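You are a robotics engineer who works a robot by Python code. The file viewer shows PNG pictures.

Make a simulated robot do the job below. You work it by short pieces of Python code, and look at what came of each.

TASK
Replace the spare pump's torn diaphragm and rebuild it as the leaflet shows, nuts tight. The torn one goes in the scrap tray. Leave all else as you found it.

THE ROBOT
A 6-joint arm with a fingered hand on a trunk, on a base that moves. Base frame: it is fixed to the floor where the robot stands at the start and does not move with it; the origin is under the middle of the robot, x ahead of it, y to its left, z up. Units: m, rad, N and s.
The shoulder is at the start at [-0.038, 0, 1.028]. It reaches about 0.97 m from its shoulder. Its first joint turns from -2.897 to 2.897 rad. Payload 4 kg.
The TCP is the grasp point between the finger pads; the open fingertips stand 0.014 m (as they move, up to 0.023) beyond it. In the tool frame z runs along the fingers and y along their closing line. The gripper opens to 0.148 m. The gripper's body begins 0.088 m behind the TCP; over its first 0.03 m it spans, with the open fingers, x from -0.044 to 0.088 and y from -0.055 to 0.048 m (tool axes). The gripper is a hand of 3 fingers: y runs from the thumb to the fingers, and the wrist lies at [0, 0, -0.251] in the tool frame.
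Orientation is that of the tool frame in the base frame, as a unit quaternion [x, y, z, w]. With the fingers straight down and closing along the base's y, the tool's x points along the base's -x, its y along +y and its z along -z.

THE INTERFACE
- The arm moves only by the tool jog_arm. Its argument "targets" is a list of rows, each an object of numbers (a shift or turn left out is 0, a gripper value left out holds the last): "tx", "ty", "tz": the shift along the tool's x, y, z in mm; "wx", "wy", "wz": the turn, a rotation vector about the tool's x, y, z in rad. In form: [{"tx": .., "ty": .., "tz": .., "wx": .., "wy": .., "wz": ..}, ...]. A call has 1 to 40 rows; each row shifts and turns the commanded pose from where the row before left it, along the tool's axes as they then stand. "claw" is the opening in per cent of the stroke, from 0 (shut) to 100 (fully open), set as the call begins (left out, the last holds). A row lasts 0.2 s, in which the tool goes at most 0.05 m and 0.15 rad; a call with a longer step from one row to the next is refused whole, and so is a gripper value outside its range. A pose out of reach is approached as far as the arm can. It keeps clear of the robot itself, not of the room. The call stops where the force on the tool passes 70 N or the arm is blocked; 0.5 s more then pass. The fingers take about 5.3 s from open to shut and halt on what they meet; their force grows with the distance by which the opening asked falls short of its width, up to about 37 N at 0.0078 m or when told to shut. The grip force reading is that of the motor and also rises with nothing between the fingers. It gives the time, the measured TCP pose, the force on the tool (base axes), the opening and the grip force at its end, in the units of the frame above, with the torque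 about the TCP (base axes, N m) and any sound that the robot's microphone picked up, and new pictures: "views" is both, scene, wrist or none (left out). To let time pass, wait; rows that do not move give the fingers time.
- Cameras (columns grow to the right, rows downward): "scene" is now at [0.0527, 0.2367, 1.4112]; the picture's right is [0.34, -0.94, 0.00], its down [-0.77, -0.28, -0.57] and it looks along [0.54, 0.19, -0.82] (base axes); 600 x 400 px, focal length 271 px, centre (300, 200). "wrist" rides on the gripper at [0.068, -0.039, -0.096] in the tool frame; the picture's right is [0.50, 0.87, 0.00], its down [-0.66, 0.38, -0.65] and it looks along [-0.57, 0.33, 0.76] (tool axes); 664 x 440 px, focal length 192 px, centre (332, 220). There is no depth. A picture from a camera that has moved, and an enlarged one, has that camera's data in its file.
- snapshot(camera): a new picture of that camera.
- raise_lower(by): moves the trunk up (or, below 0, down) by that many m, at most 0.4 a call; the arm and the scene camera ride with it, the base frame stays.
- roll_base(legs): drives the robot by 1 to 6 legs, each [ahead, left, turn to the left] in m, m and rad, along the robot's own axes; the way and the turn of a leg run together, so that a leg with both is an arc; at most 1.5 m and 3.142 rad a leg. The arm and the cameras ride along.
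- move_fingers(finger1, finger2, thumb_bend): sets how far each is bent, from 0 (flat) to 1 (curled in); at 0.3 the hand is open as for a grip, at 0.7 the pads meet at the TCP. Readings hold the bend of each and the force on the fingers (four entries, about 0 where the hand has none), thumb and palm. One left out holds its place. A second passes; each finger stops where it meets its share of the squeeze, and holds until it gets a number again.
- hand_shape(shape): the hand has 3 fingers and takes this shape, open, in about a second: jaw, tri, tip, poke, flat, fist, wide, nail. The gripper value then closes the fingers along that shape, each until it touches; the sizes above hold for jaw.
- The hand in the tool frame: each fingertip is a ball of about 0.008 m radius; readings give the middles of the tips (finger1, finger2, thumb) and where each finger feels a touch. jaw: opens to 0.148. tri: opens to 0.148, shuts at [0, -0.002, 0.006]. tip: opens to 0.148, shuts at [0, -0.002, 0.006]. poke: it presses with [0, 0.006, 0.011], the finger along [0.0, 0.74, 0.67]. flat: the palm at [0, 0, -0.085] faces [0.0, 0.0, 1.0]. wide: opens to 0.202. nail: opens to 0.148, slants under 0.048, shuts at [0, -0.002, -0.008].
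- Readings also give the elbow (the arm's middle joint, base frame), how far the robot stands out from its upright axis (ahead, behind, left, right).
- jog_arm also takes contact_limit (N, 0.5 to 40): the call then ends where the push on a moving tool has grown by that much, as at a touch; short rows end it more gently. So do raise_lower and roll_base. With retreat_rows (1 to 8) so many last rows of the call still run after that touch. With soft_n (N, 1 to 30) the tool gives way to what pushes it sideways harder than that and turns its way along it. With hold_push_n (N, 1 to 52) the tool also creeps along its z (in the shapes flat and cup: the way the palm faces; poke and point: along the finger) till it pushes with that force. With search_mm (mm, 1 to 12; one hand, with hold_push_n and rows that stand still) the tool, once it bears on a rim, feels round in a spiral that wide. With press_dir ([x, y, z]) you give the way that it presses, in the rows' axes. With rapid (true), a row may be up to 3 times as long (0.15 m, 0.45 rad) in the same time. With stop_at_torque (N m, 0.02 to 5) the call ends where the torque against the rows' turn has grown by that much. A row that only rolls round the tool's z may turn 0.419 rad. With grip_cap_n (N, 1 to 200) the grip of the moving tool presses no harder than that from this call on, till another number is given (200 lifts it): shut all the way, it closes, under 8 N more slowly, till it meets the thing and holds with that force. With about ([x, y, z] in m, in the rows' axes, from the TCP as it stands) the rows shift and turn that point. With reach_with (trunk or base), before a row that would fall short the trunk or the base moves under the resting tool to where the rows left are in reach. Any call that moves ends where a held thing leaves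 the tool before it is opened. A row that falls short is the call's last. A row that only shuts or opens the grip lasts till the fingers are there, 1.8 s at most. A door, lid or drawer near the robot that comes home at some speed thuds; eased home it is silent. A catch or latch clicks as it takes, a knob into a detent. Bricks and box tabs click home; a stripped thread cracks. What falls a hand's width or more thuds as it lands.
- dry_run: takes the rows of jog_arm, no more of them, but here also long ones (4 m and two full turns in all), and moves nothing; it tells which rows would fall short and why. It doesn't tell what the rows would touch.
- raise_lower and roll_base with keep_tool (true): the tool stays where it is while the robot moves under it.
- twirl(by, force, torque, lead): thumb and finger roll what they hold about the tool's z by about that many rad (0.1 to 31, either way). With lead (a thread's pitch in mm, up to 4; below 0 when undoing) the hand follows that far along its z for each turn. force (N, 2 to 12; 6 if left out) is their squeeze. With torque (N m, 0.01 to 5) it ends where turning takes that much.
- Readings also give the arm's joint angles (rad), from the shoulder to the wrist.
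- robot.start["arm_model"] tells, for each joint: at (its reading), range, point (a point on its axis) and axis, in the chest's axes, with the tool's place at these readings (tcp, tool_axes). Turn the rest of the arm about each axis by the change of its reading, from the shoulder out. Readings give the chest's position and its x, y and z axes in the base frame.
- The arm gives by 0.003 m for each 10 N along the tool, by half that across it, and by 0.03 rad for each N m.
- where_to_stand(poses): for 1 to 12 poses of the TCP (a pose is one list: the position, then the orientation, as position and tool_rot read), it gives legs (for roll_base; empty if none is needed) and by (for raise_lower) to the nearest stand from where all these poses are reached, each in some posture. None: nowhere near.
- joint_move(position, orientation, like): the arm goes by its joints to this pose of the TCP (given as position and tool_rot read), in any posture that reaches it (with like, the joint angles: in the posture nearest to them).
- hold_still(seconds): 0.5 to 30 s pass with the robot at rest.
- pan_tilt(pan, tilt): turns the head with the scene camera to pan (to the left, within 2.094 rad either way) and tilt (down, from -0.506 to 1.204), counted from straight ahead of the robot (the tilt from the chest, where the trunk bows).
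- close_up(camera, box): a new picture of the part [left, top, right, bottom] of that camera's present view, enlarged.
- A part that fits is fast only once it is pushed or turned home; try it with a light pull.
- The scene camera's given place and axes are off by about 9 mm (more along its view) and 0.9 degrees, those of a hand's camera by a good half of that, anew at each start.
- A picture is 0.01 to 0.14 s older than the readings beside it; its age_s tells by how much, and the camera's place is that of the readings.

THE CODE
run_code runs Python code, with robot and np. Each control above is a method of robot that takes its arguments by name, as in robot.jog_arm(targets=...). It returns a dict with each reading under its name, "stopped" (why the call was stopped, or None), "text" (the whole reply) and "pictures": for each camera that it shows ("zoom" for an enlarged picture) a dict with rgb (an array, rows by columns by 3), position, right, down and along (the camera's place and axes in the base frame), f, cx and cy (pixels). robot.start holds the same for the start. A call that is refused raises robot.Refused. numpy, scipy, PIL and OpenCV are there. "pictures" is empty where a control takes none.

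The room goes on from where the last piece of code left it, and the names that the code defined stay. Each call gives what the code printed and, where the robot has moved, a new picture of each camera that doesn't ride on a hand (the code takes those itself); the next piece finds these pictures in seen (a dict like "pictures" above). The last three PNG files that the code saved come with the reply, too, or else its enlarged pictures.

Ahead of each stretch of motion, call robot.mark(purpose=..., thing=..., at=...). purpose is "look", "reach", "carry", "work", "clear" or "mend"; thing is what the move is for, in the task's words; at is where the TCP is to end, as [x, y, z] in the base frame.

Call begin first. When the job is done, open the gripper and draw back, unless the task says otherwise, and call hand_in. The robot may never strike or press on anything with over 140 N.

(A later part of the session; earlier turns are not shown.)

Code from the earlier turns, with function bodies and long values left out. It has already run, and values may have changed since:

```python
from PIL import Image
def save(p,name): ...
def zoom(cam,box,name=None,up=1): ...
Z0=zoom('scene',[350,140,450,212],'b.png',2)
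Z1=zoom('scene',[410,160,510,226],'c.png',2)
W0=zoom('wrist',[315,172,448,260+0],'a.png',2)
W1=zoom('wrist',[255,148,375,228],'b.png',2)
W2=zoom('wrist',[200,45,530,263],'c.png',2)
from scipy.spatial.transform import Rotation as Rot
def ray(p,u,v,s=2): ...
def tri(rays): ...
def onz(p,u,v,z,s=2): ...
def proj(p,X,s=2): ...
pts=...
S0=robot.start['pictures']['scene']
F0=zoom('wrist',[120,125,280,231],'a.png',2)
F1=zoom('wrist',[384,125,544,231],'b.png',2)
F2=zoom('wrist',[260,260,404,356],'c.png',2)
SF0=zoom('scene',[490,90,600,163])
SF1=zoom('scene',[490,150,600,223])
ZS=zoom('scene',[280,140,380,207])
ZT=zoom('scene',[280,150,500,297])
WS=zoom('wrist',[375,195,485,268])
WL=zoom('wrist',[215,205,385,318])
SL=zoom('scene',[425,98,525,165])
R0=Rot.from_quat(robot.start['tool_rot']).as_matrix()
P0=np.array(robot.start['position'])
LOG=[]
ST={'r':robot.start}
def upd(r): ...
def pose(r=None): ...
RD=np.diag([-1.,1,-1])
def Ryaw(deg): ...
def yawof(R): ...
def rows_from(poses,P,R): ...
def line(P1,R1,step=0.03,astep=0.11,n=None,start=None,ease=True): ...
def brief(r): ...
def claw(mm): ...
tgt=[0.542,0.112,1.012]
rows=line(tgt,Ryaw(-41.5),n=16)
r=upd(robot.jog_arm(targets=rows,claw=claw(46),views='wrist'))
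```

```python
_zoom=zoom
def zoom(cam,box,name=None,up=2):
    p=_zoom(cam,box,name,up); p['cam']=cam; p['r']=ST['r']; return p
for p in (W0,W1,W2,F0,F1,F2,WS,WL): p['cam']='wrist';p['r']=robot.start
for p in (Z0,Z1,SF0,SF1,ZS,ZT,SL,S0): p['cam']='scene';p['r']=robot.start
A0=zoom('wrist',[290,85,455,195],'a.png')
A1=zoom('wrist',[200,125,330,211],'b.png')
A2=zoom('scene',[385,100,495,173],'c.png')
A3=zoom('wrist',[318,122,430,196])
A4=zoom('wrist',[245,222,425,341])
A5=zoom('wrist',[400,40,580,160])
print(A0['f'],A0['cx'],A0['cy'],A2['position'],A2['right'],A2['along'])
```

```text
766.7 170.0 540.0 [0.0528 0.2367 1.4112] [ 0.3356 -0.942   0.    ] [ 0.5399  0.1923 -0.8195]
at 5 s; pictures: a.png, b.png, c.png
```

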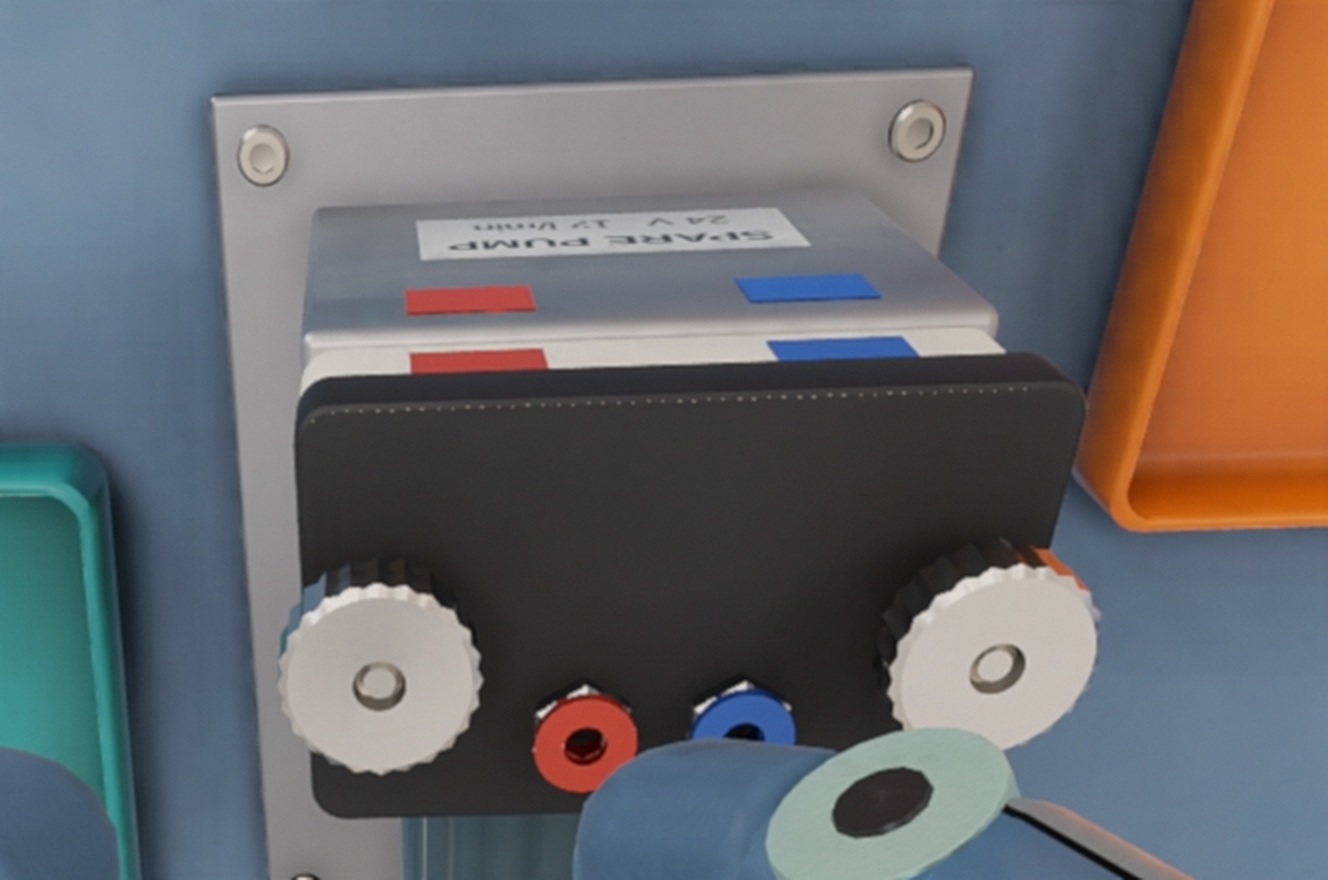

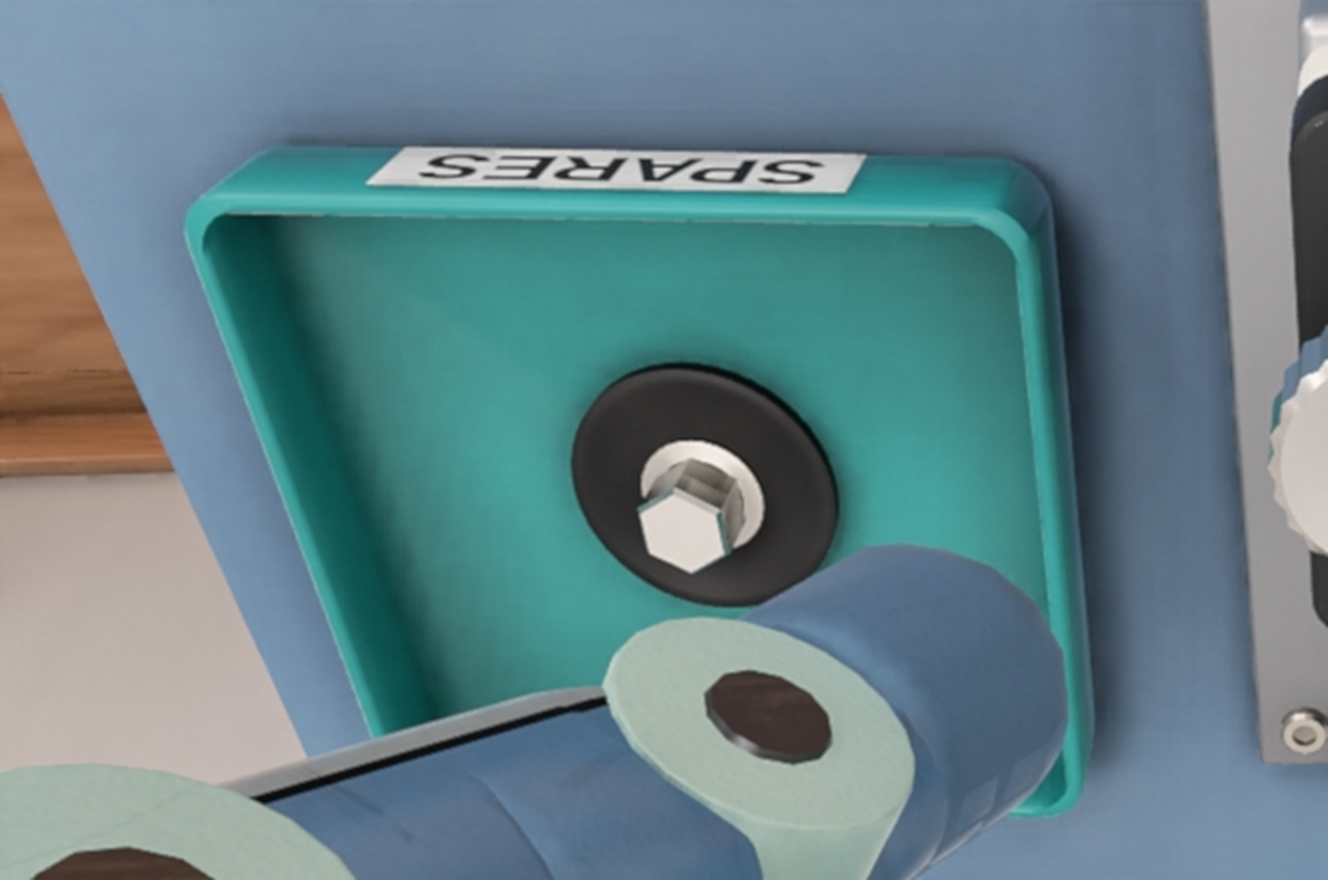

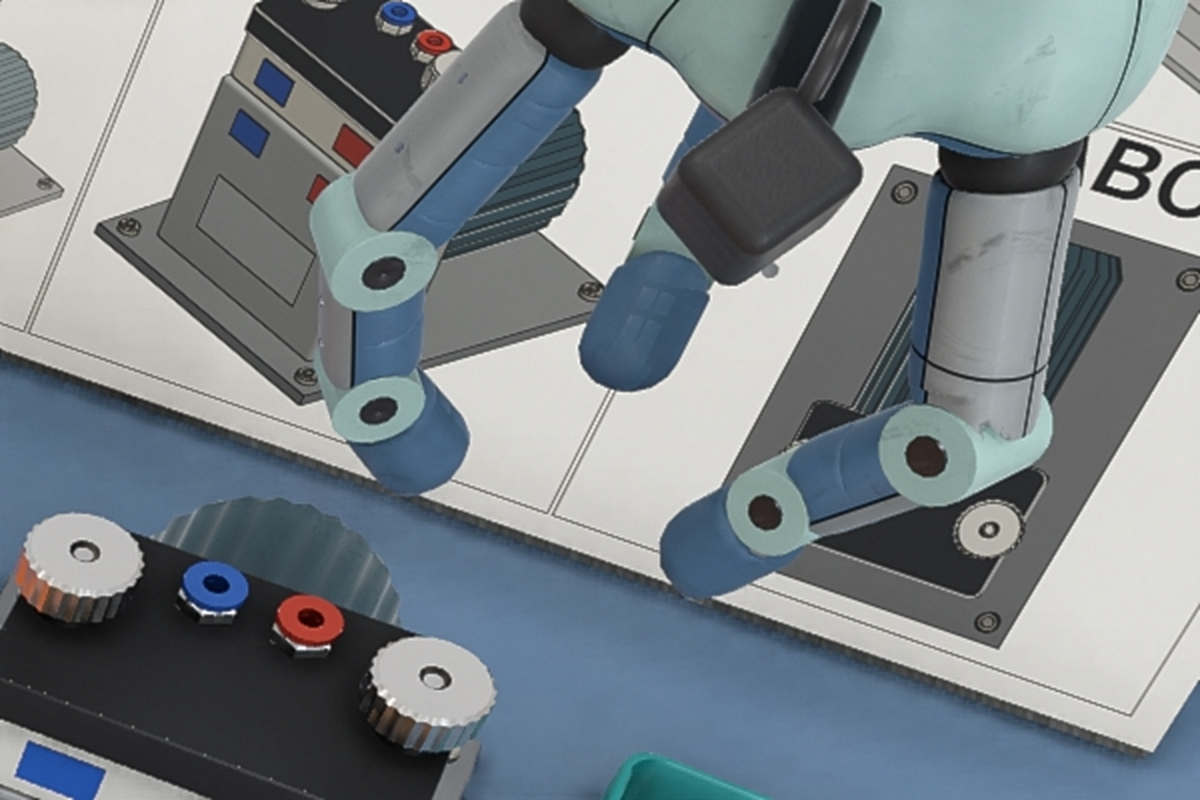

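```python
from scipy.optimize import least_squares
CAL={'wrist':np.zeros(6),'scene':np.zeros(6)}
def corr(p,c=None,extra=None):
    c=CAL[p['cam']] if c is None else c
    M=np.array([p['right'],p['down'],p['along']]).T
    U,_,Vt=np.linalg.svd(M);M=U@Vt
    pos=np.array(p['position'])+M@c[:3]
    M=M@Rot.from_rotvec(c[3:]).as_matrix()
    if extra is not None:
        P=np.array(p['r']['position']);E=Rot.from_rotvec(extra[3:]).as_matrix()
        pos=P+E@(pos-P)+extra[:3];M=E@M
    return dict(position=pos,right=M[:,0],down=M[:,1],along=M[:,2],f=p['f'],cx=p['cx'],cy=p['cy'])
AW=r['pictures']['wrist'];AW['cam']='wrist';AW['r']=ST['r']
OBS=[]
for k,(a,b) in pts.items(): OBS+= [(k,Z0,a,1.5),(k,W0,b,1.5)]
for k,a in {'nutL':(997,667),'nutR':(379,686),'red':(586,744),'scrFL':(919,132),'scrFR':(262,157),'cFR':(212,98),'cFL':(973,69),'redlow_tr':(406,314),'redlow_br':(405,290),'redlow_tl':(536,310),'bluelow_tl':(881,297),'bluelow_br':(735,279)}.items(): OBS.append((k,A0,a,1.5))
OBS+=[('hex',Z1,(604,384),1.5),('hex',W1,(612,502),1.5),('hex',A1,(684,530),1.5),
('scrBR',W0,(154,526),1.5),('scrBR',A1,(1304,733),2),
('lab1',Z1,(369,493),2),('lab1',W1,(938,423),2),('lab1',A1,(848,192),2),
('lab2',Z1,(708,640),2),('lab2',W1,(652,188),2),('lab2',A1,(366,184),2),
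('lab3',Z1,(671,681),2),('lab3',W1,(657,151),2),('lab3',A1,(405,148),2),
('dT',A1,(769,716),3),('dT',A2,(765,512),2),('d1',A0,(883,801),3),('d1',A2,(378,410),2),
('mT',AW,(424,430),2),('mT',A2,(927,457),2),('m1',AW,(895,430),2),('m1',A2,(384,272),2),
('corner',S0,(958,566),3),('corner',W2,(577,54),2)]
def tipw(r,i):
    P,R=pose(r);return P+R@np.array(r['fingertips'][i])
FIX=[(tipw(A2['r'],0),A2,(424,450),8),(tipw(A2['r'],1),A2,(626,345),8),(tipw(A2['r'],2),A2,(703,555),8),
(tipw(robot.start,1),F2,(677,165),12)]
SAME=[('nutL','nutR'),('blue','red'),('scrFL','scrFR'),('scrFR','scrBR'),('cFL','cFR'),('redlow_tr','bluelow_tl'),('lab1','lab2')]
def BA(verbose=True):
    names=sorted({o[0] for o in OBS})
    X0=np.array([tri([ray(corr(p),*uv) for k,p,uv,s in OBS if k==n])[0] for n in names])
    ts=sorted({o[1]['r']['t'] for o in OBS if o[1]['cam']=='wrist'})
    def res(x):
        c={'wrist':x[:6],'scene':x[6:12]};E=x[12:12+6*len(ts)].reshape(-1,6);X=x[12+6*len(ts):].reshape(-1,3);out=[];cache={}
        def cc(p):
            if id(p) not in cache: cache[id(p)]=corr(p,c[p['cam']],E[ts.index(p['r']['t'])] if p['cam']=='wrist' else None)
            return cache[id(p)]
        for k,p,uv,s in OBS: out+=list((proj(cc(p),X[names.index(k)])-uv)/s)
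        for Xf,p,uv,s in FIX: out+=list((proj(corr(p,c[p['cam']]),Xf)-uv)/s)
        for a,b in SAME: out.append((X[names.index(a),2]-X[names.index(b),2])/0.0002)
        out+=list(x[:3]/0.003)+list(x[3:6]/0.006)+list(x[6:9]/0.006)+list(x[9:12]/0.01)
        out+=list((E/np.array([.0004]*3+[.0015]*3)).ravel())
        return np.array(out)
    s=least_squares(res,np.r_[CAL['wrist'],CAL['scene'],np.zeros(6*len(ts)),X0.ravel()],x_scale=0.001,loss='soft_l1',f_scale=2)
    CAL['wrist']=s.x[:6];CAL['scene']=s.x[6:12]
    X=dict(zip(names,s.x[12+6*len(ts):].reshape(-1,3)))
    if verbose:
        sd=np.sqrt(np.diag(np.linalg.inv(s.jac.T@s.jac)))
        print('cost',s.cost,CAL,sd[:12]);print(s.x[12:12+6*len(ts)].reshape(-1,6))
        for i,n in enumerate(names): print(n,X[n],sd[12+6*len(ts)+3*i:][:3])
        rr=res(s.x)
        print([(o[0],rr[2*i:2*i+2].round(1)) for i,o in enumerate(OBS) if np.abs(rr[2*i:2*i+2]).max()>1.5])
        print('fix',rr[2*len(OBS):2*len(OBS)+2*len(FIX)])
    return X
X=BA()
d=X['nutL']-X['nutR'];print(np.linalg.norm(d),np.degrees(np.arctan2(d[1],d[0]))-90)
d=X['cFL']-X['cFR'];print(np.linalg.norm(d),np.degrees(np.arctan2(d[1],d[0]))-90)
```

```text
cost 25.647035922130122 {'wrist': array([-0.0005, -0.002 , -0.005 ,  0.0082, -0.0061,  0.0034]), 'scene': array([ 0.001 ,  0.0056,  0.0072, -0.009 , -0.0117,  0.0075])} [0.001  0.0009 0.0022 0.0028 0.0032 0.0041 0.0026 0.0027 0.0047 0.0033 0.0038 0.0041]
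[[ 0.0001 -0.0001 -0.0001 -0.0004  0.0005 -0.0008]
 [-0.      0.0002  0.0002 -0.     -0.0003  0.0005]]
blue [0.5686 0.1596 0.9253] [0.0015 0.001  0.0013]
bluelow_br [0.5275 0.1715 0.8659] [0.0016 0.0011 0.0014]
bluelow_tl [0.5312 0.1894 0.8768] [0.0017 0.0012 0.0014]
cFL [0.5206 0.2233 0.8029] [0.0018 0.0015 0.0015]
cFR [0.4977 0.0962 0.803 ] [0.0016 0.001  0.0015]
corner [ 0.3619 -0.0672  0.7958] [0.002  0.0015 0.0055]
d1 [0.5191 0.1526 1.0213] [0.0017 0.0009 0.0015]
dT [0.5085 0.087  1.0261] [0.0016 0.0009 0.0017]
hex [ 0.5882 -0.0123  0.8213] [0.0012 0.0008 0.0016]
lab1 [0.5421 0.0343 0.8207] [0.0013 0.0008 0.0015]
lab2 [ 0.5264 -0.0341  0.8207] [0.0013 0.0008 0.0015]
lab3 [ 0.5265 -0.0344  0.8047] [0.0013 0.0009 0.0016]
m1 [0.5152 0.1622 1.0538] [0.0018 0.0009 0.0015]
mT [0.4956 0.0736 1.0548] [0.0017 0.001  0.0016]
nutL [0.5597 0.1892 0.9342] [0.0016 0.0011 0.0013]
nutR [0.5463 0.1141 0.9343] [0.0014 0.0008 0.0013]
red [0.5648 0.1389 0.9253] [0.0014 0.0009 0.0013]
redlow_br [0.5189 0.1241 0.8662] [0.0015 0.0009 0.0013]
redlow_tl [0.5225 0.1419 0.8777] [0.0016 0.001  0.0013]
redlow_tr [0.5196 0.1239 0.8766] [0.0015 0.0009 0.0014]
scrBR [0.6573 0.076  0.8063] [0.0013 0.0009 0.0015]
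scrFL [0.5274 0.2136 0.8063] [0.0018 0.0015 0.0015]
scrFR [0.5075 0.103  0.8063] [0.0015 0.001  0.0015]
[('redlow_tr', array([2.4, 2.6])), ('bluelow_tl', array([-1.9, -0. ]))]
fix [-0.8572 -0.4111 -0.5048  0.5798  0.7301 -1.1277 -0.5608 -0.4958]
0.07630025488199921 -10.120313440437087
0.129132046134694 -10.21319471919098
at 5 s; pictures: none, as the robot has not moved
```

```python
def go(P1,R1,cl=None,n=None,step=0.03,ease=True,still=0,**kw):
    rows=line(P1,R1,n=n,step=step,ease=ease)+[{}]*still
    if cl is not None: kw['claw']=claw(cl)
    r=upd(robot.jog_arm(targets=rows,**kw));brief(r);return r
tgt=[0.5463,0.1141,0.9365]
robot.mark(purpose='reach',thing='right nut',at=tgt)
r=go(tgt,Ryaw(-40.2),cl=37,n=8,contact_limit=5)
B0=zoom('wrist',[262,160,402,253],'a.png')
B1=zoom('scene',[375,125,475,192],'b.png')
B2=zoom('wrist',[280,100,520,260],'c.png')
```

```text
t 7.9 stopped None P [0.5462 0.1139 0.9371] rpy [  0.18   0.19 -40.13] F [0.1, 0.0, -0.5] M [0.02, 0.0, 0.04] w 0.0381 gf 0.1 ff [0.0, 0.0, 0.0, 0.1, 0.1, 0.0] tips [[0.0225, 0.0129, 0.0062], [-0.0229, 0.0126, 0.0064], [0.0005, -0.0268, 0.0054]] q [-0.204, 0.494, 0.0, 1.318, -0.037, 1.147, -0.654]
at 8 s; pictures: scene, a.png, b.png, c.png
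```

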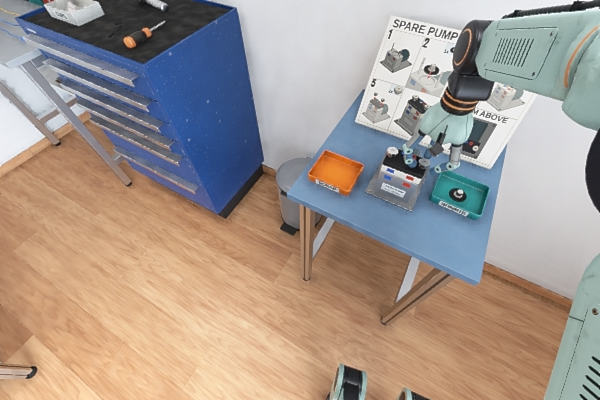

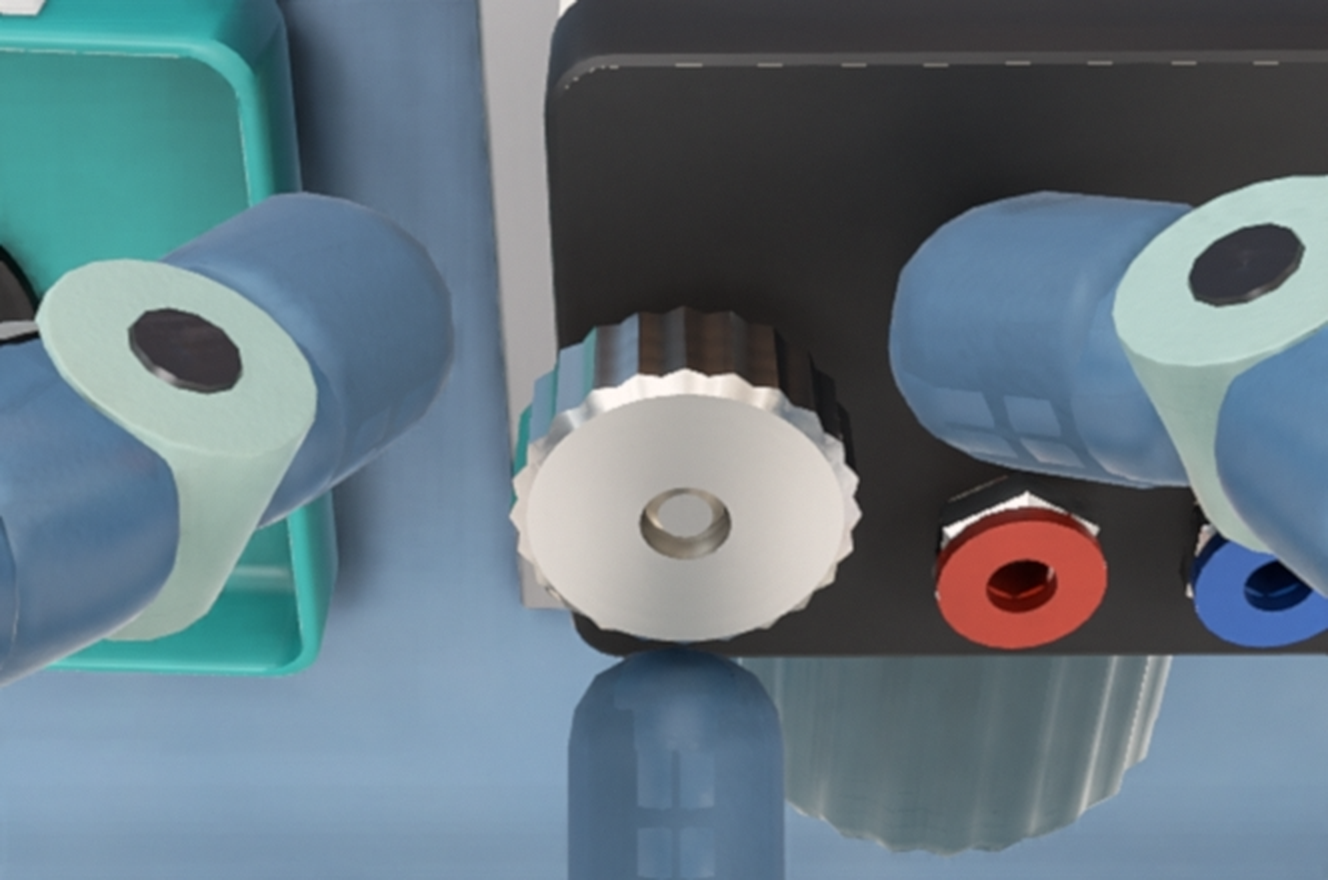

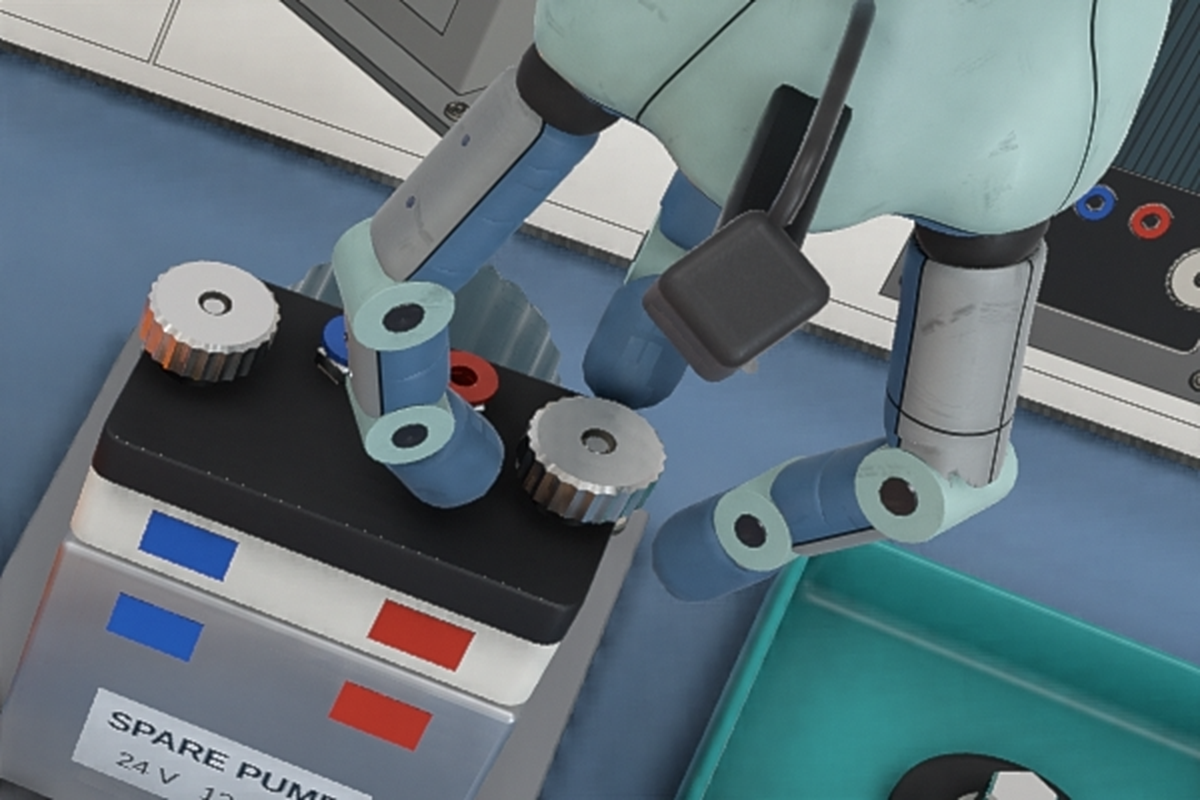

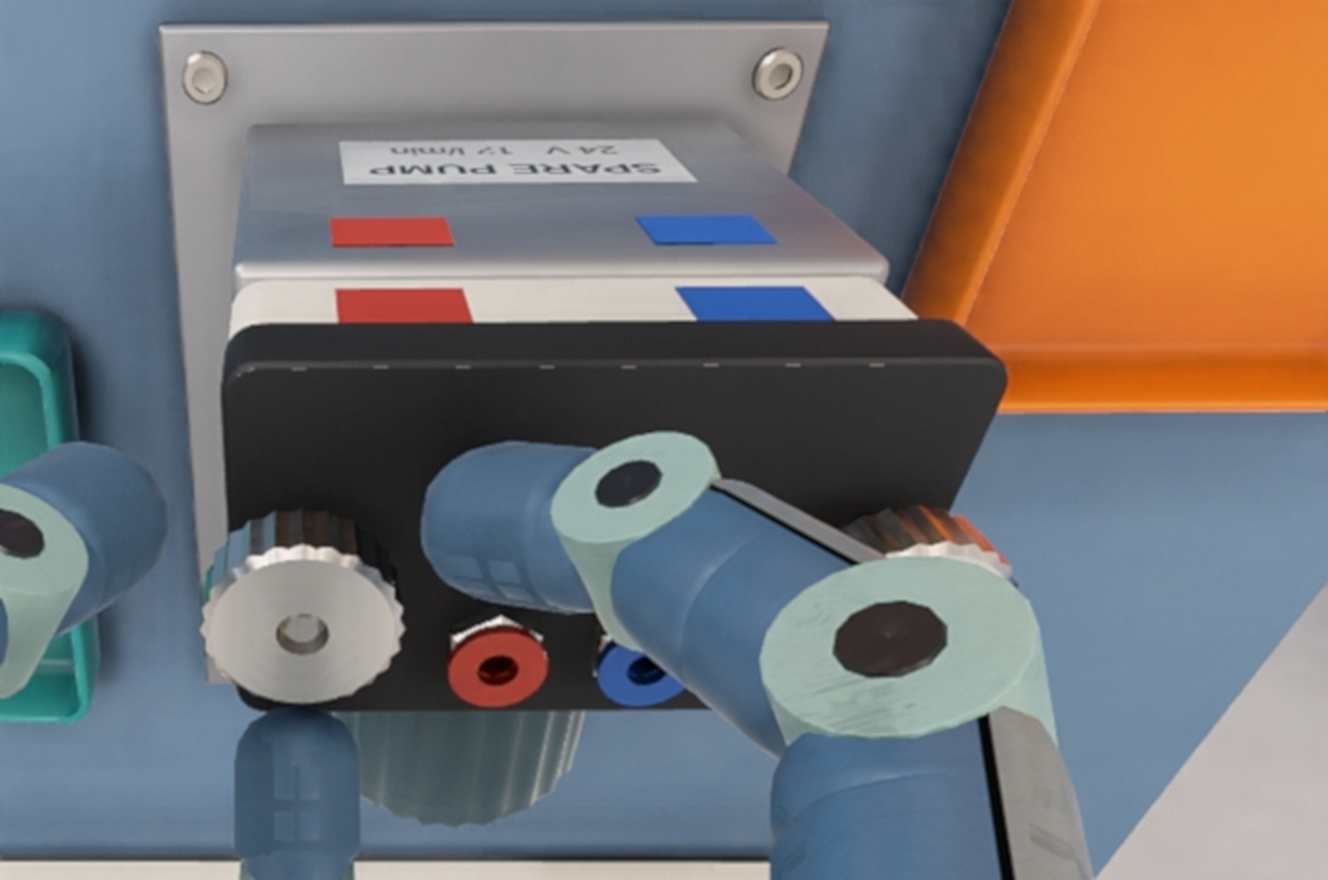

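```python
OBS+=[('nutR',B0,(686,523),1.5),('red',B0,(1021,585),1.5),('blue',B0,(1278,585),3),('scrFR',B2,(204,79),1.5),('scrFL',B2,(779,74),1.5),('cFR',B2,(161,26),1.5),('cFL',B2,(829,23),1.5),
('redlow_tr',B2,(332,247),1.5),('redlow_br',B2,(331,218),1.5),('redlow_tl',B2,(454,246),1.5),('bluelow_tl',B2,(777,243),1.5),('bluelow_br',B2,(635,216),1.5),
('dT2',B0,(186,348),3),('dT2',B1,(749,530),2),('d12',B0,(1246,264),3),('d12',B1,(409,435),2),('m12',B2,(890,638),3),('m12',B1,(402,317),2)]
FIX+=[(tipw(B1['r'],0),B1,(456,460),8),(tipw(B1['r'],1),B1,(632,362),8),(tipw(B1['r'],2),B1,(698,556),8)]
X=BA()
P,R=pose();print('nut in tool',R.T@(X['nutR']-P))
d=X['cFL']-X['cFR'];YAW=np.degrees(np.arctan2(d[1],d[0]))-90;print(YAW)
def pumpframe():
    global C0,RP
    C0=(X['nutL']+X['nutR'])/2*[1,1,0]; RP=Rot.from_euler('z',YAW,degrees=True).as_matrix()
pumpframe()
toP=lambda x:RP.T@(np.array(x)-C0)
frP=lambda x:RP@np.array(x,float)+C0
for k in X: print(k,toP(X[k]))
def onplane(p,u,v,n,x0,s=2):
    o,d=ray(corr(p),u,v,s);return o+d*((np.array(x0)-o)@n)/(d@n)
fx=toP(X['redlow_tl'])[0]
for nm,p,uv in [('body top',Z0,(600,419)),('plate top/cover bottom',Z0,(620,358)),('cover top',Z0,(632,317))]:
    print(nm,[toP(onplane(p,*uv,RP[:,0],frP([f,0,0]))) for f in (fx,fx+.002)])
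for z in (0.914,0.916,0.918):
    print(z,[toP(onz(corr(B2),*uv,z)) for uv in [(600,368),(500,710),(226,450),(985,450)]])
    print(z,[toP(onz(corr(Z0),*uv,z)) for uv in [(632,317),(700,143)]])
print('nut dia',[toP(onz(corr(B0),*uv,X['nutR'][2]-.001)) for uv in [(510,514),(861,512)]],[toP(onz(corr(B0),*uv,X['nutR'][2])) for uv in [(640,523),(731,523)]])
print('nut side',[toP(onplane(B0,*uv,RP[:,0],frP([-.0125,0,0]))) for uv in [(685,370),(685,307)]])
print('table',[toP(onz(corr(S0),*uv,0.8,1)) for uv in [(479,281),(287,193),(363,90),(507,143)]])
print('leaflet',[toP(onz(corr(S0),*uv,0.8,1)) for uv in [(355,122),(490,169)]])
print('scrap',[toP(onz(corr(S0),*uv,0.826,1)) for uv in [(308,175),(349,192),(364,165),(326,150)]])
print('spares',[toP(onz(corr(Z1),*uv,0.826)) for uv in [(250,425),(860,690),(965,325),(398,104)]])
```

```text
cost 31.13782115460076 {'wrist': array([-0.0009, -0.0015, -0.0043,  0.009 , -0.0047,  0.004 ]), 'scene': array([ 0.0023,  0.0048,  0.0074, -0.0094, -0.0136,  0.0082])} [0.0008 0.0008 0.0019 0.0025 0.0028 0.0039 0.0022 0.0025 0.0037 0.0029 0.0033 0.004 ]
[[ 0.0001 -0.0001 -0.0001 -0.0004  0.0006 -0.0009]
 [-0.0002  0.0006  0.0002  0.      0.0004  0.0005]
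 [ 0.0002 -0.0004  0.     -0.0001 -0.0008  0.0001]]
blue [0.5689 0.1596 0.9254] [0.0014 0.0007 0.0012]
bluelow_br [0.5278 0.1716 0.866 ] [0.0014 0.0008 0.0013]
bluelow_tl [0.5315 0.1896 0.8768] [0.0015 0.0009 0.0012]
cFL [0.5209 0.2235 0.803 ] [0.0016 0.0011 0.0013]
cFR [0.498  0.0966 0.803 ] [0.0013 0.0008 0.0013]
corner [ 0.3623 -0.0668  0.7957] [0.0016 0.0013 0.0054]
d1 [0.5196 0.1525 1.0212] [0.0015 0.0007 0.0015]
d12 [0.524  0.1509 0.9466] [0.0015 0.0007 0.0014]
dT [0.509  0.0869 1.0259] [0.0015 0.0008 0.0016]
dT2 [0.5156 0.0911 0.9512] [0.0016 0.0008 0.0017]
hex [ 0.5884 -0.0118  0.8211] [0.0011 0.0006 0.0013]
lab1 [0.5424 0.0347 0.8205] [0.0011 0.0006 0.0013]
lab2 [ 0.5268 -0.0337  0.8205] [0.0011 0.0007 0.0013]
lab3 [ 0.5268 -0.034   0.8044] [0.0012 0.0007 0.0014]
m1 [0.5157 0.1621 1.0537] [0.0017 0.0007 0.0015]
m12 [0.5196 0.1614 0.9785] [0.0016 0.0007 0.0014]
mT [0.4962 0.0736 1.0546] [0.0015 0.0009 0.0015]
nutL [0.5601 0.1893 0.9342] [0.0014 0.0008 0.0012]
nutR [0.5467 0.1143 0.9342] [0.0013 0.0006 0.0012]
red [0.5651 0.139  0.9254] [0.0013 0.0007 0.0012]
redlow_br [0.5192 0.1244 0.8661] [0.0013 0.0007 0.0012]
redlow_tl [0.5228 0.1421 0.8778] [0.0014 0.0007 0.0012]
redlow_tr [0.52   0.1241 0.8767] [0.0013 0.0007 0.0012]
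scrBR [0.6573 0.0763 0.8064] [0.0012 0.0008 0.0013]
scrFL [0.5275 0.2138 0.8064] [0.0015 0.001  0.0013]
scrFR [0.5078 0.1032 0.8064] [0.0013 0.0008 0.0013]
[('redlow_tr', array([2.5, 2.8])), ('bluelow_tl', array([-2.1, -0. ]))]
fix [-0.8866 -0.2593 -0.4641  0.673   0.7658 -0.9825 -0.3834 -0.6321  0.3562 -0.2985  0.0393  1.1061 -0.1486 -1.3218]
nut in tool [-0.0001  0.0006  0.0029]
-10.226857553002745
blue [0.0139 0.0104 0.9254]
bluelow_br [-0.0287  0.015   0.866 ]
bluelow_tl [-0.0282  0.0333  0.8768]
cFL [-0.0447  0.0648  0.803 ]
cFR [-0.0447 -0.0642  0.803 ]
corner [-0.1492 -0.2491  0.7957]
d1 [-0.0334 -0.0053  1.0212]
d12 [-0.0288 -0.0061  0.9466]
dT [-0.0322 -0.0717  1.0259]
dT2 [-0.0265 -0.0665  0.9512]
hex [ 0.0635 -0.1548  0.8211]
lab1 [ 0.01   -0.1172  0.8205]
lab2 [ 0.0067 -0.1873  0.8205]
lab3 [ 0.0068 -0.1875  0.8044]
m1 [-0.0389  0.0034  1.0537]
m12 [-0.035   0.0035  0.9785]
mT [-0.0424 -0.0872  1.0546]
nutL [-0.0001  0.0381  0.9342]
nutR [ 0.0001 -0.0381  0.9342]
red [ 0.0138 -0.0106  0.9254]
redlow_br [-0.0288 -0.033   0.8661]
redlow_tl [-0.0284 -0.015   0.8778]
redlow_tr [-0.028  -0.0332  0.8767]
scrBR [ 0.1156 -0.0558  0.8064]
scrFL [-0.0365  0.0565  0.8064]
scrFR [-0.0363 -0.0559  0.8064]
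body top [array([-0.0284, -0.003 ,  0.8867]), array([-0.0264, -0.003 ,  0.8845])]
plate top/cover bottom [array([-0.0284, -0.0016,  0.9064]), array([-0.0264, -0.0016,  0.9043])]
cover top [array([-0.0284, -0.0004,  0.9189]), array([-0.0264, -0.0004,  0.9169])]
0.914 [array([-0.026 , -0.0007,  0.914 ]), array([ 0.0319, -0.0059,  0.914 ]), array([-0.0149, -0.0476,  0.914 ]), array([-0.0143,  0.052 ,  0.914 ])]
0.914 [array([-0.0235, -0.0003,  0.914 ]), array([0.033 , 0.0025, 0.914 ])]
0.916 [array([-0.027 , -0.0013,  0.916 ]), array([ 0.03  , -0.0065,  0.916 ]), array([-0.016 , -0.0475,  0.916 ]), array([-0.0154,  0.0505,  0.916 ])]
0.916 [array([-0.0255, -0.0003,  0.916 ]), array([0.0308, 0.0024, 0.916 ])]
0.918 [array([-0.0279, -0.0019,  0.918 ]), array([ 0.0281, -0.007 ,  0.918 ]), array([-0.0171, -0.0473,  0.918 ]), array([-0.0166,  0.049 ,  0.918 ])]
0.918 [array([-0.0275, -0.0004,  0.918 ]), array([0.0285, 0.0024, 0.918 ])]
nut dia [array([-0.0003, -0.0506,  0.9332]), array([-0.0003, -0.0249,  0.9332])] [array([-0.0002, -0.0411,  0.9342]), array([-0.0002, -0.0345,  0.9342])]
nut side [array([-0.0125, -0.0378,  0.9326]), array([-0.0125, -0.0377,  0.9245])]
table [array([-0.1478, -0.2472,  0.8   ]), array([-0.1504,  0.2497,  0.8   ]), array([0.3904, 0.2496, 0.8   ]), array([ 0.3459, -0.2457,  0.8   ])]
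leaflet [array([0.2108, 0.204 , 0.8   ]), array([ 0.2087, -0.217 ,  0.8   ])]
scrap [array([-0.0853,  0.22  ,  0.826 ]), array([-0.0834,  0.0982,  0.826 ]), array([0.0234, 0.1   , 0.826 ]), array([0.024 , 0.2198, 0.826 ])]
spares [array([ 0.0105, -0.09  ,  0.826 ]), array([ 0.0045, -0.2147,  0.826 ]), array([ 0.1133, -0.2185,  0.826 ]), array([ 0.1181, -0.0957,  0.826 ])]
at 8 s; pictures: none, as the robot has not moved
```

```python
robot.mark(purpose='work',thing='right nut',at=list(pose()[0]))
r=upd(robot.twirl(by=-0.5,force=12,lead=-1.0));print(r['text'])
C0p=zoom('wrist',[262,160,402,253],'a.png')
```

```text
t: 12.7
position: [0.5458, 0.1132, 0.9394]
tool_rot: [0.101, 0.995, 0.001, -0.002]
force: [0.4, 0.5, 0.2]
mean force: [0.16, -0.19, -0.77]
moment: [0.03, 0.0, 0.0]
grip_width: 0.0315
grip_force: 0.0
shape: tip
bend: [0.62, 0.62, 0.61]
finger forces: [0.1, 0.1, 0.0, 0.0, 0.1, 0.0]
fingertips: [[0.02, 0.0122, 0.0053], [-0.0196, 0.0107, 0.0048], [-0.0004, -0.0221, 0.0056]]
joint angles: [-0.204, 0.496, 0.0, 1.312, -0.038, 1.154, -1.152]
elbow: [0.2237, 0.0423, 1.2951]
trunk travel left (down, up): [-0.178, 0.139]
robot x, y, heading: [-0.0071, 0.0024, 0.001]
stands out: [0.61, 0.312, 0.362, 0.26]
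chest position: [-0.0673, 0.0008, 1.0318]
chest axes: [[0.9825, 0.0, -0.1864], [0.0, 1.0, 0.0], [0.1864, 0.0, 0.9825]]
head pan, tilt: [0.342, 0.96]
fingers rolled: -0.506
strokes: 1
at 13 s; pictures: scene, a.png
```

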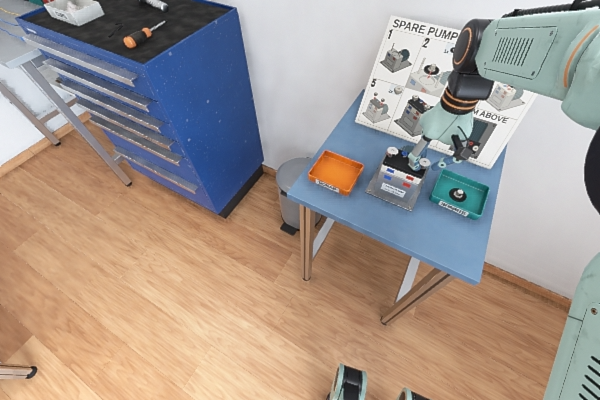

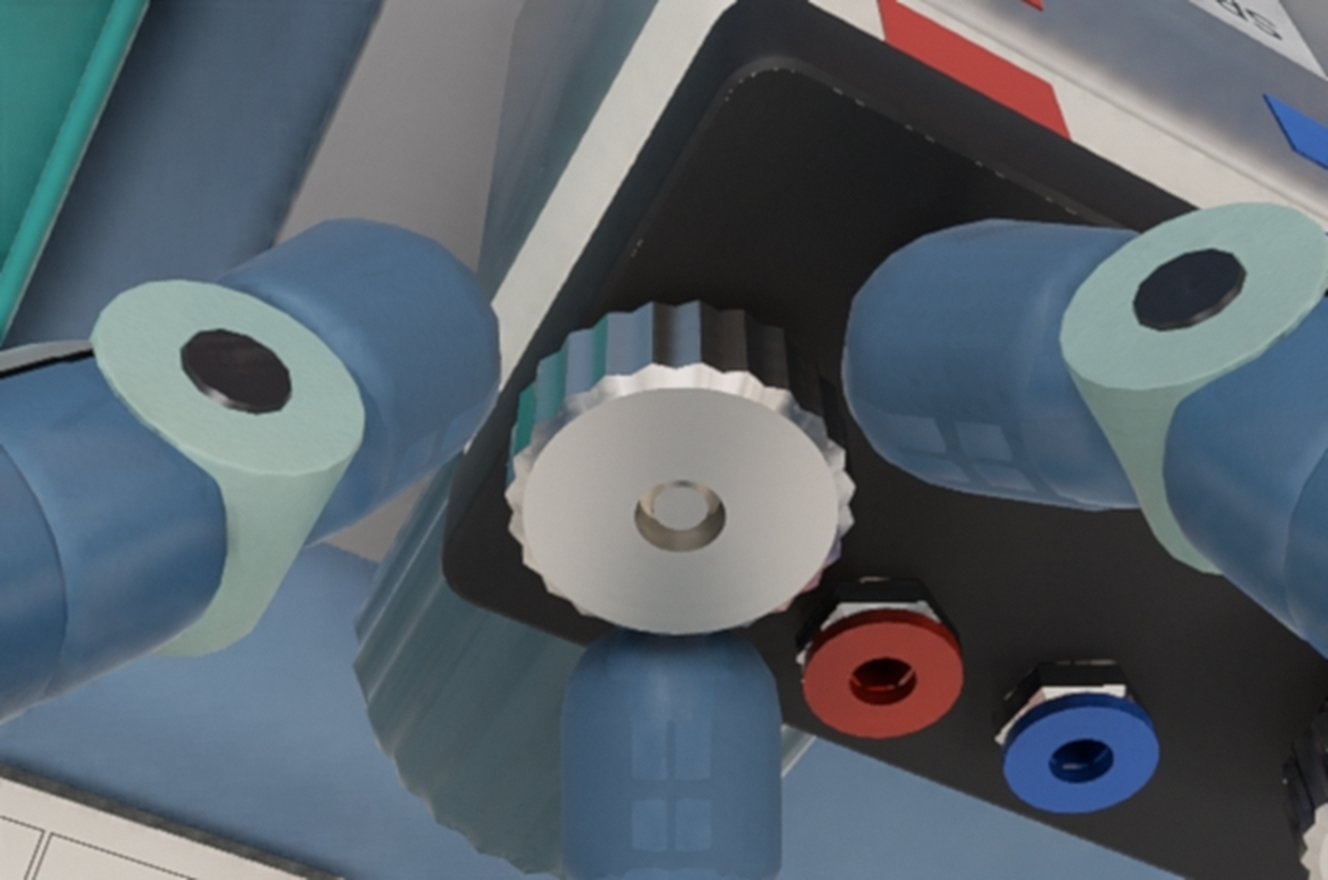

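```python
OBS+=[('nutR',C0p,(680,515),2),('red',C0p,(882,680),1.5),('blue',C0p,(1080,759),1.5)]
X=BA(False);print(CAL,X['nutR'],X['nutL'],X['red'],X['blue'])
P,R=pose();print('nut in tool',R.T@(X['nutR']-P),yawof(R))
t=np.array(ST['r']['fingertips'])
def circ(t):
    A=np.c_[2*t[:,:2],np.ones(len(t))];b=(t[:,:2]**2).sum(1);s=np.linalg.lstsq(A,b,rcond=None)[0];return s[:2],np.sqrt(s[2]+s[:2]@s[:2])
print(circ(t))
for p in (W0,A0,B0,C0p):
    P,R=pose(p['r']);print(R.T@(p['position']-P),R.T@p['along'],R.T@p['right'])
AM=robot.start['arm_model']
def fk(r):
    q=np.array(r['joint angles'])-AM['at'];p=np.array(AM['tcp']);Rm=np.array(AM['tool_axes']).T
    for i in range(6,-1,-1):
        a=np.array(AM['axis'][i])
        if not a.any(): continue
        E=Rot.from_rotvec(a/np.linalg.norm(a)*q[i]).as_matrix();o=np.array(AM['point'][i]);p=o+E@(p-o);Rm=E@Rm
    C=np.array(r['chest axes']).T
    return np.array(r['chest position'])+C@p,C@Rm
for r in LOG: print(r['position'],fk(r)[0],yawof(pose(r)[1]),yawof(fk(r)[1]))
C1=zoom('scene',[375,125,475,192],'b.png')
```

```text
{'wrist': array([-0.001 , -0.0016, -0.0052,  0.0088, -0.0038,  0.0035]), 'scene': array([ 0.0021,  0.0054,  0.0059, -0.0093, -0.0142,  0.0076])} [0.5462 0.1145 0.9346] [0.5595 0.1896 0.9346] [0.5647 0.1392 0.9256] [0.5685 0.1598 0.9256]
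nut in tool [-0.0001  0.0013  0.0048] [  0.0909   0.2396 -11.592 ]
(array([0.0006, 0.0005]), np.float64(0.022635967240065478))
[ 0.0682 -0.038  -0.0979] [-0.5671  0.326   0.7565] [0.5    0.866  0.0016]
[ 0.0677 -0.0396 -0.0988] [-0.5677  0.3278  0.7552] [ 0.4992  0.8665 -0.0009]
[ 0.0688 -0.0387 -0.0977] [-0.5669  0.3264  0.7565] [0.4999 0.8661 0.001 ]
[ 0.0679 -0.0371 -0.0958] [-0.5668  0.3252  0.757 ] [0.4982 0.8671 0.0005]
[0.4408, -0.041, 1.0742] [ 0.4407 -0.0404  1.0726] [0.1146 0.     0.    ] [-0.0107  0.0056  0.0545]
[0.5419, 0.112, 1.0105] [0.5418 0.1123 1.0102] [ -0.1326  -0.2959 -41.729 ] [ -0.0585  -0.289  -41.772 ]
[0.5462, 0.1139, 0.9371] [0.546  0.1143 0.9354] [  0.176    0.1863 -40.1324] [  0.0961   0.211  -40.1656]
[0.5458, 0.1132, 0.9394] [0.5462 0.1141 0.9361] [  0.0909   0.2396 -11.592 ] [  0.0643   0.2739 -11.6164]
at 13 s; pictures: b.png
```

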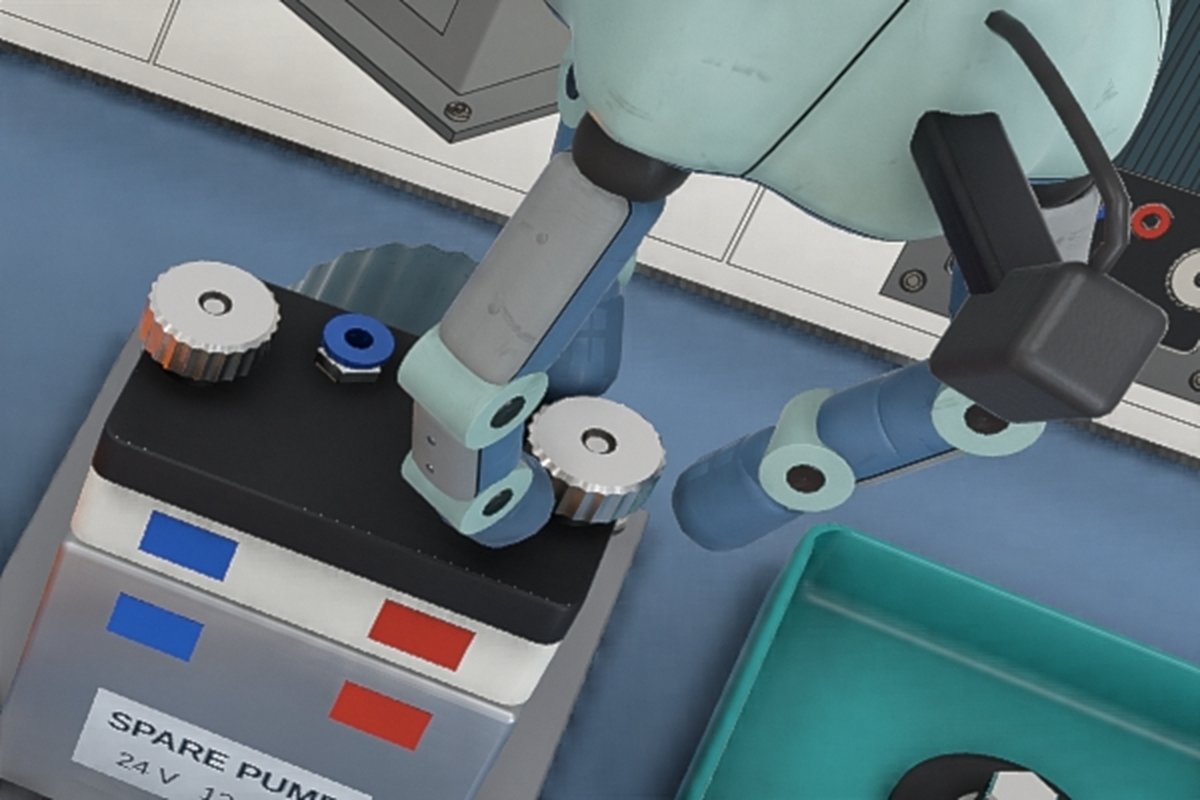

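```python
import cv2
CT=np.array([0.068,-0.03926,-0.096])
al=np.array([-0.5671,0.3274,0.7558]);al/=np.linalg.norm(al);ri=np.array([0.5,np.sqrt(.75),0]);MC=np.array([ri,np.cross(al,ri),al]).T
def tcp_from_cam(p):
    M=np.array([p['right'],p['down'],p['along']]).T
    U,_,Vt=np.linalg.svd(M@MC.T);R=U@Vt
    return np.array(p['position'])-R@CT,R
def fixpose(r,p=None):
    if p is None: p=robot.snapshot(camera='wrist')['pictures']['wrist']
    r['P'],r['R']=tcp_from_cam(p);p['cam']='wrist';p['r']=r;ST['w']=p
for p in (W0,A0,B0,C0p): fixpose(p['r'],p);print(p['r']['P'],p['r']['P']-fk(p['r'])[0],yawof(p['r']['R']))
def pose(r=None):
    r=r or ST['r']
    if 'P' in r: return r['P'].copy(),r['R'].copy()
    return np.array(r['position']),Rot.from_quat(r['tool_rot']).as_matrix()
def upd(r):
    if 'position' in r:
        fixpose(r);ST['r']=r; LOG.append({k:v for k,v in r.items() if k!='pictures'})
    return r
FIX=[(tipw(A2['r'],0),A2,(424,450),8),(tipw(A2['r'],1),A2,(626,345),8),(tipw(A2['r'],2),A2,(703,555),8),(tipw(robot.start,1),F2,(677,165),12),
(tipw(B1['r'],0),B1,(456,460),8),(tipw(B1['r'],1),B1,(632,362),8),(tipw(B1['r'],2),B1,(698,556),8)]
X=BA(False);print(CAL,X['nutR'],X['nutL'],X['red'],X['blue']);pumpframe()
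def big(p): return np.ascontiguousarray(cv2.resize(np.asarray(p['rgb']).astype(np.uint8),None,fx=2,fy=2,interpolation=cv2.INTER_CUBIC))
def poly(im,p,Xs,col=(255,0,0),closed=True):
    c=corr(p);uv=np.array([proj(c,x) for x in Xs])-0.5
    if np.abs(uv).max()<1e5: cv2.polylines(im,[(uv*16).astype(np.int32)],closed,col,1,cv2.LINE_AA,4)
TH=np.linspace(0,2*np.pi,48,endpoint=False)
def ring(c,r): return [np.array(c)+r*np.array([np.cos(a),np.sin(a),0]) for a in TH]
def ball(im,p,c,r,col=(255,255,0)):
    d=c-corr(p)['position'];d/=np.linalg.norm(d);a=np.cross(d,[0.3,0.2,1]);a/=np.linalg.norm(a);b=np.cross(d,a)
    poly(im,p,[c+r*(a*np.cos(t)+b*np.sin(t)) for t in TH],col)
for p,nm in ((B0,'a.png'),(F1,'b.png'),(B1,'c.png')):
    im=big(p)
    for i in range(3): ball(im,p,tipw(p['r'],i),0.008)
    poly(im,p,ring(X['nutR'],0.0125));poly(im,p,ring(X['red'],0.007))
    Image.fromarray(im).save(nm)
```

```text
[ 0.4406 -0.0399  1.076 ] [-0.0001  0.0005  0.0034] [ 0.0074 -0.0008  0.0006]
[0.542  0.1115 1.0133] [ 0.0002 -0.0008  0.0032] [ -0.061   -0.3168 -41.7826]
[0.5458 0.1147 0.9387] [-0.0001  0.0004  0.0034] [  0.099    0.2068 -40.1361]
[0.5462 0.1151 0.939 ] [0.     0.001  0.0029] [  0.0149   0.3154 -11.711 ]
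{'wrist': array([-0.0008, -0.0003, -0.007 ,  0.0087, -0.0037,  0.0038]), 'scene': array([ 0.0018,  0.0043,  0.0035, -0.009 , -0.0146,  0.0078])} [0.5461 0.1148 0.9367] [0.5595 0.1899 0.9367] [0.5647 0.1395 0.9277] [0.5684 0.1601 0.9277]
at 13 s; pictures: a.png, b.png, c.png
```

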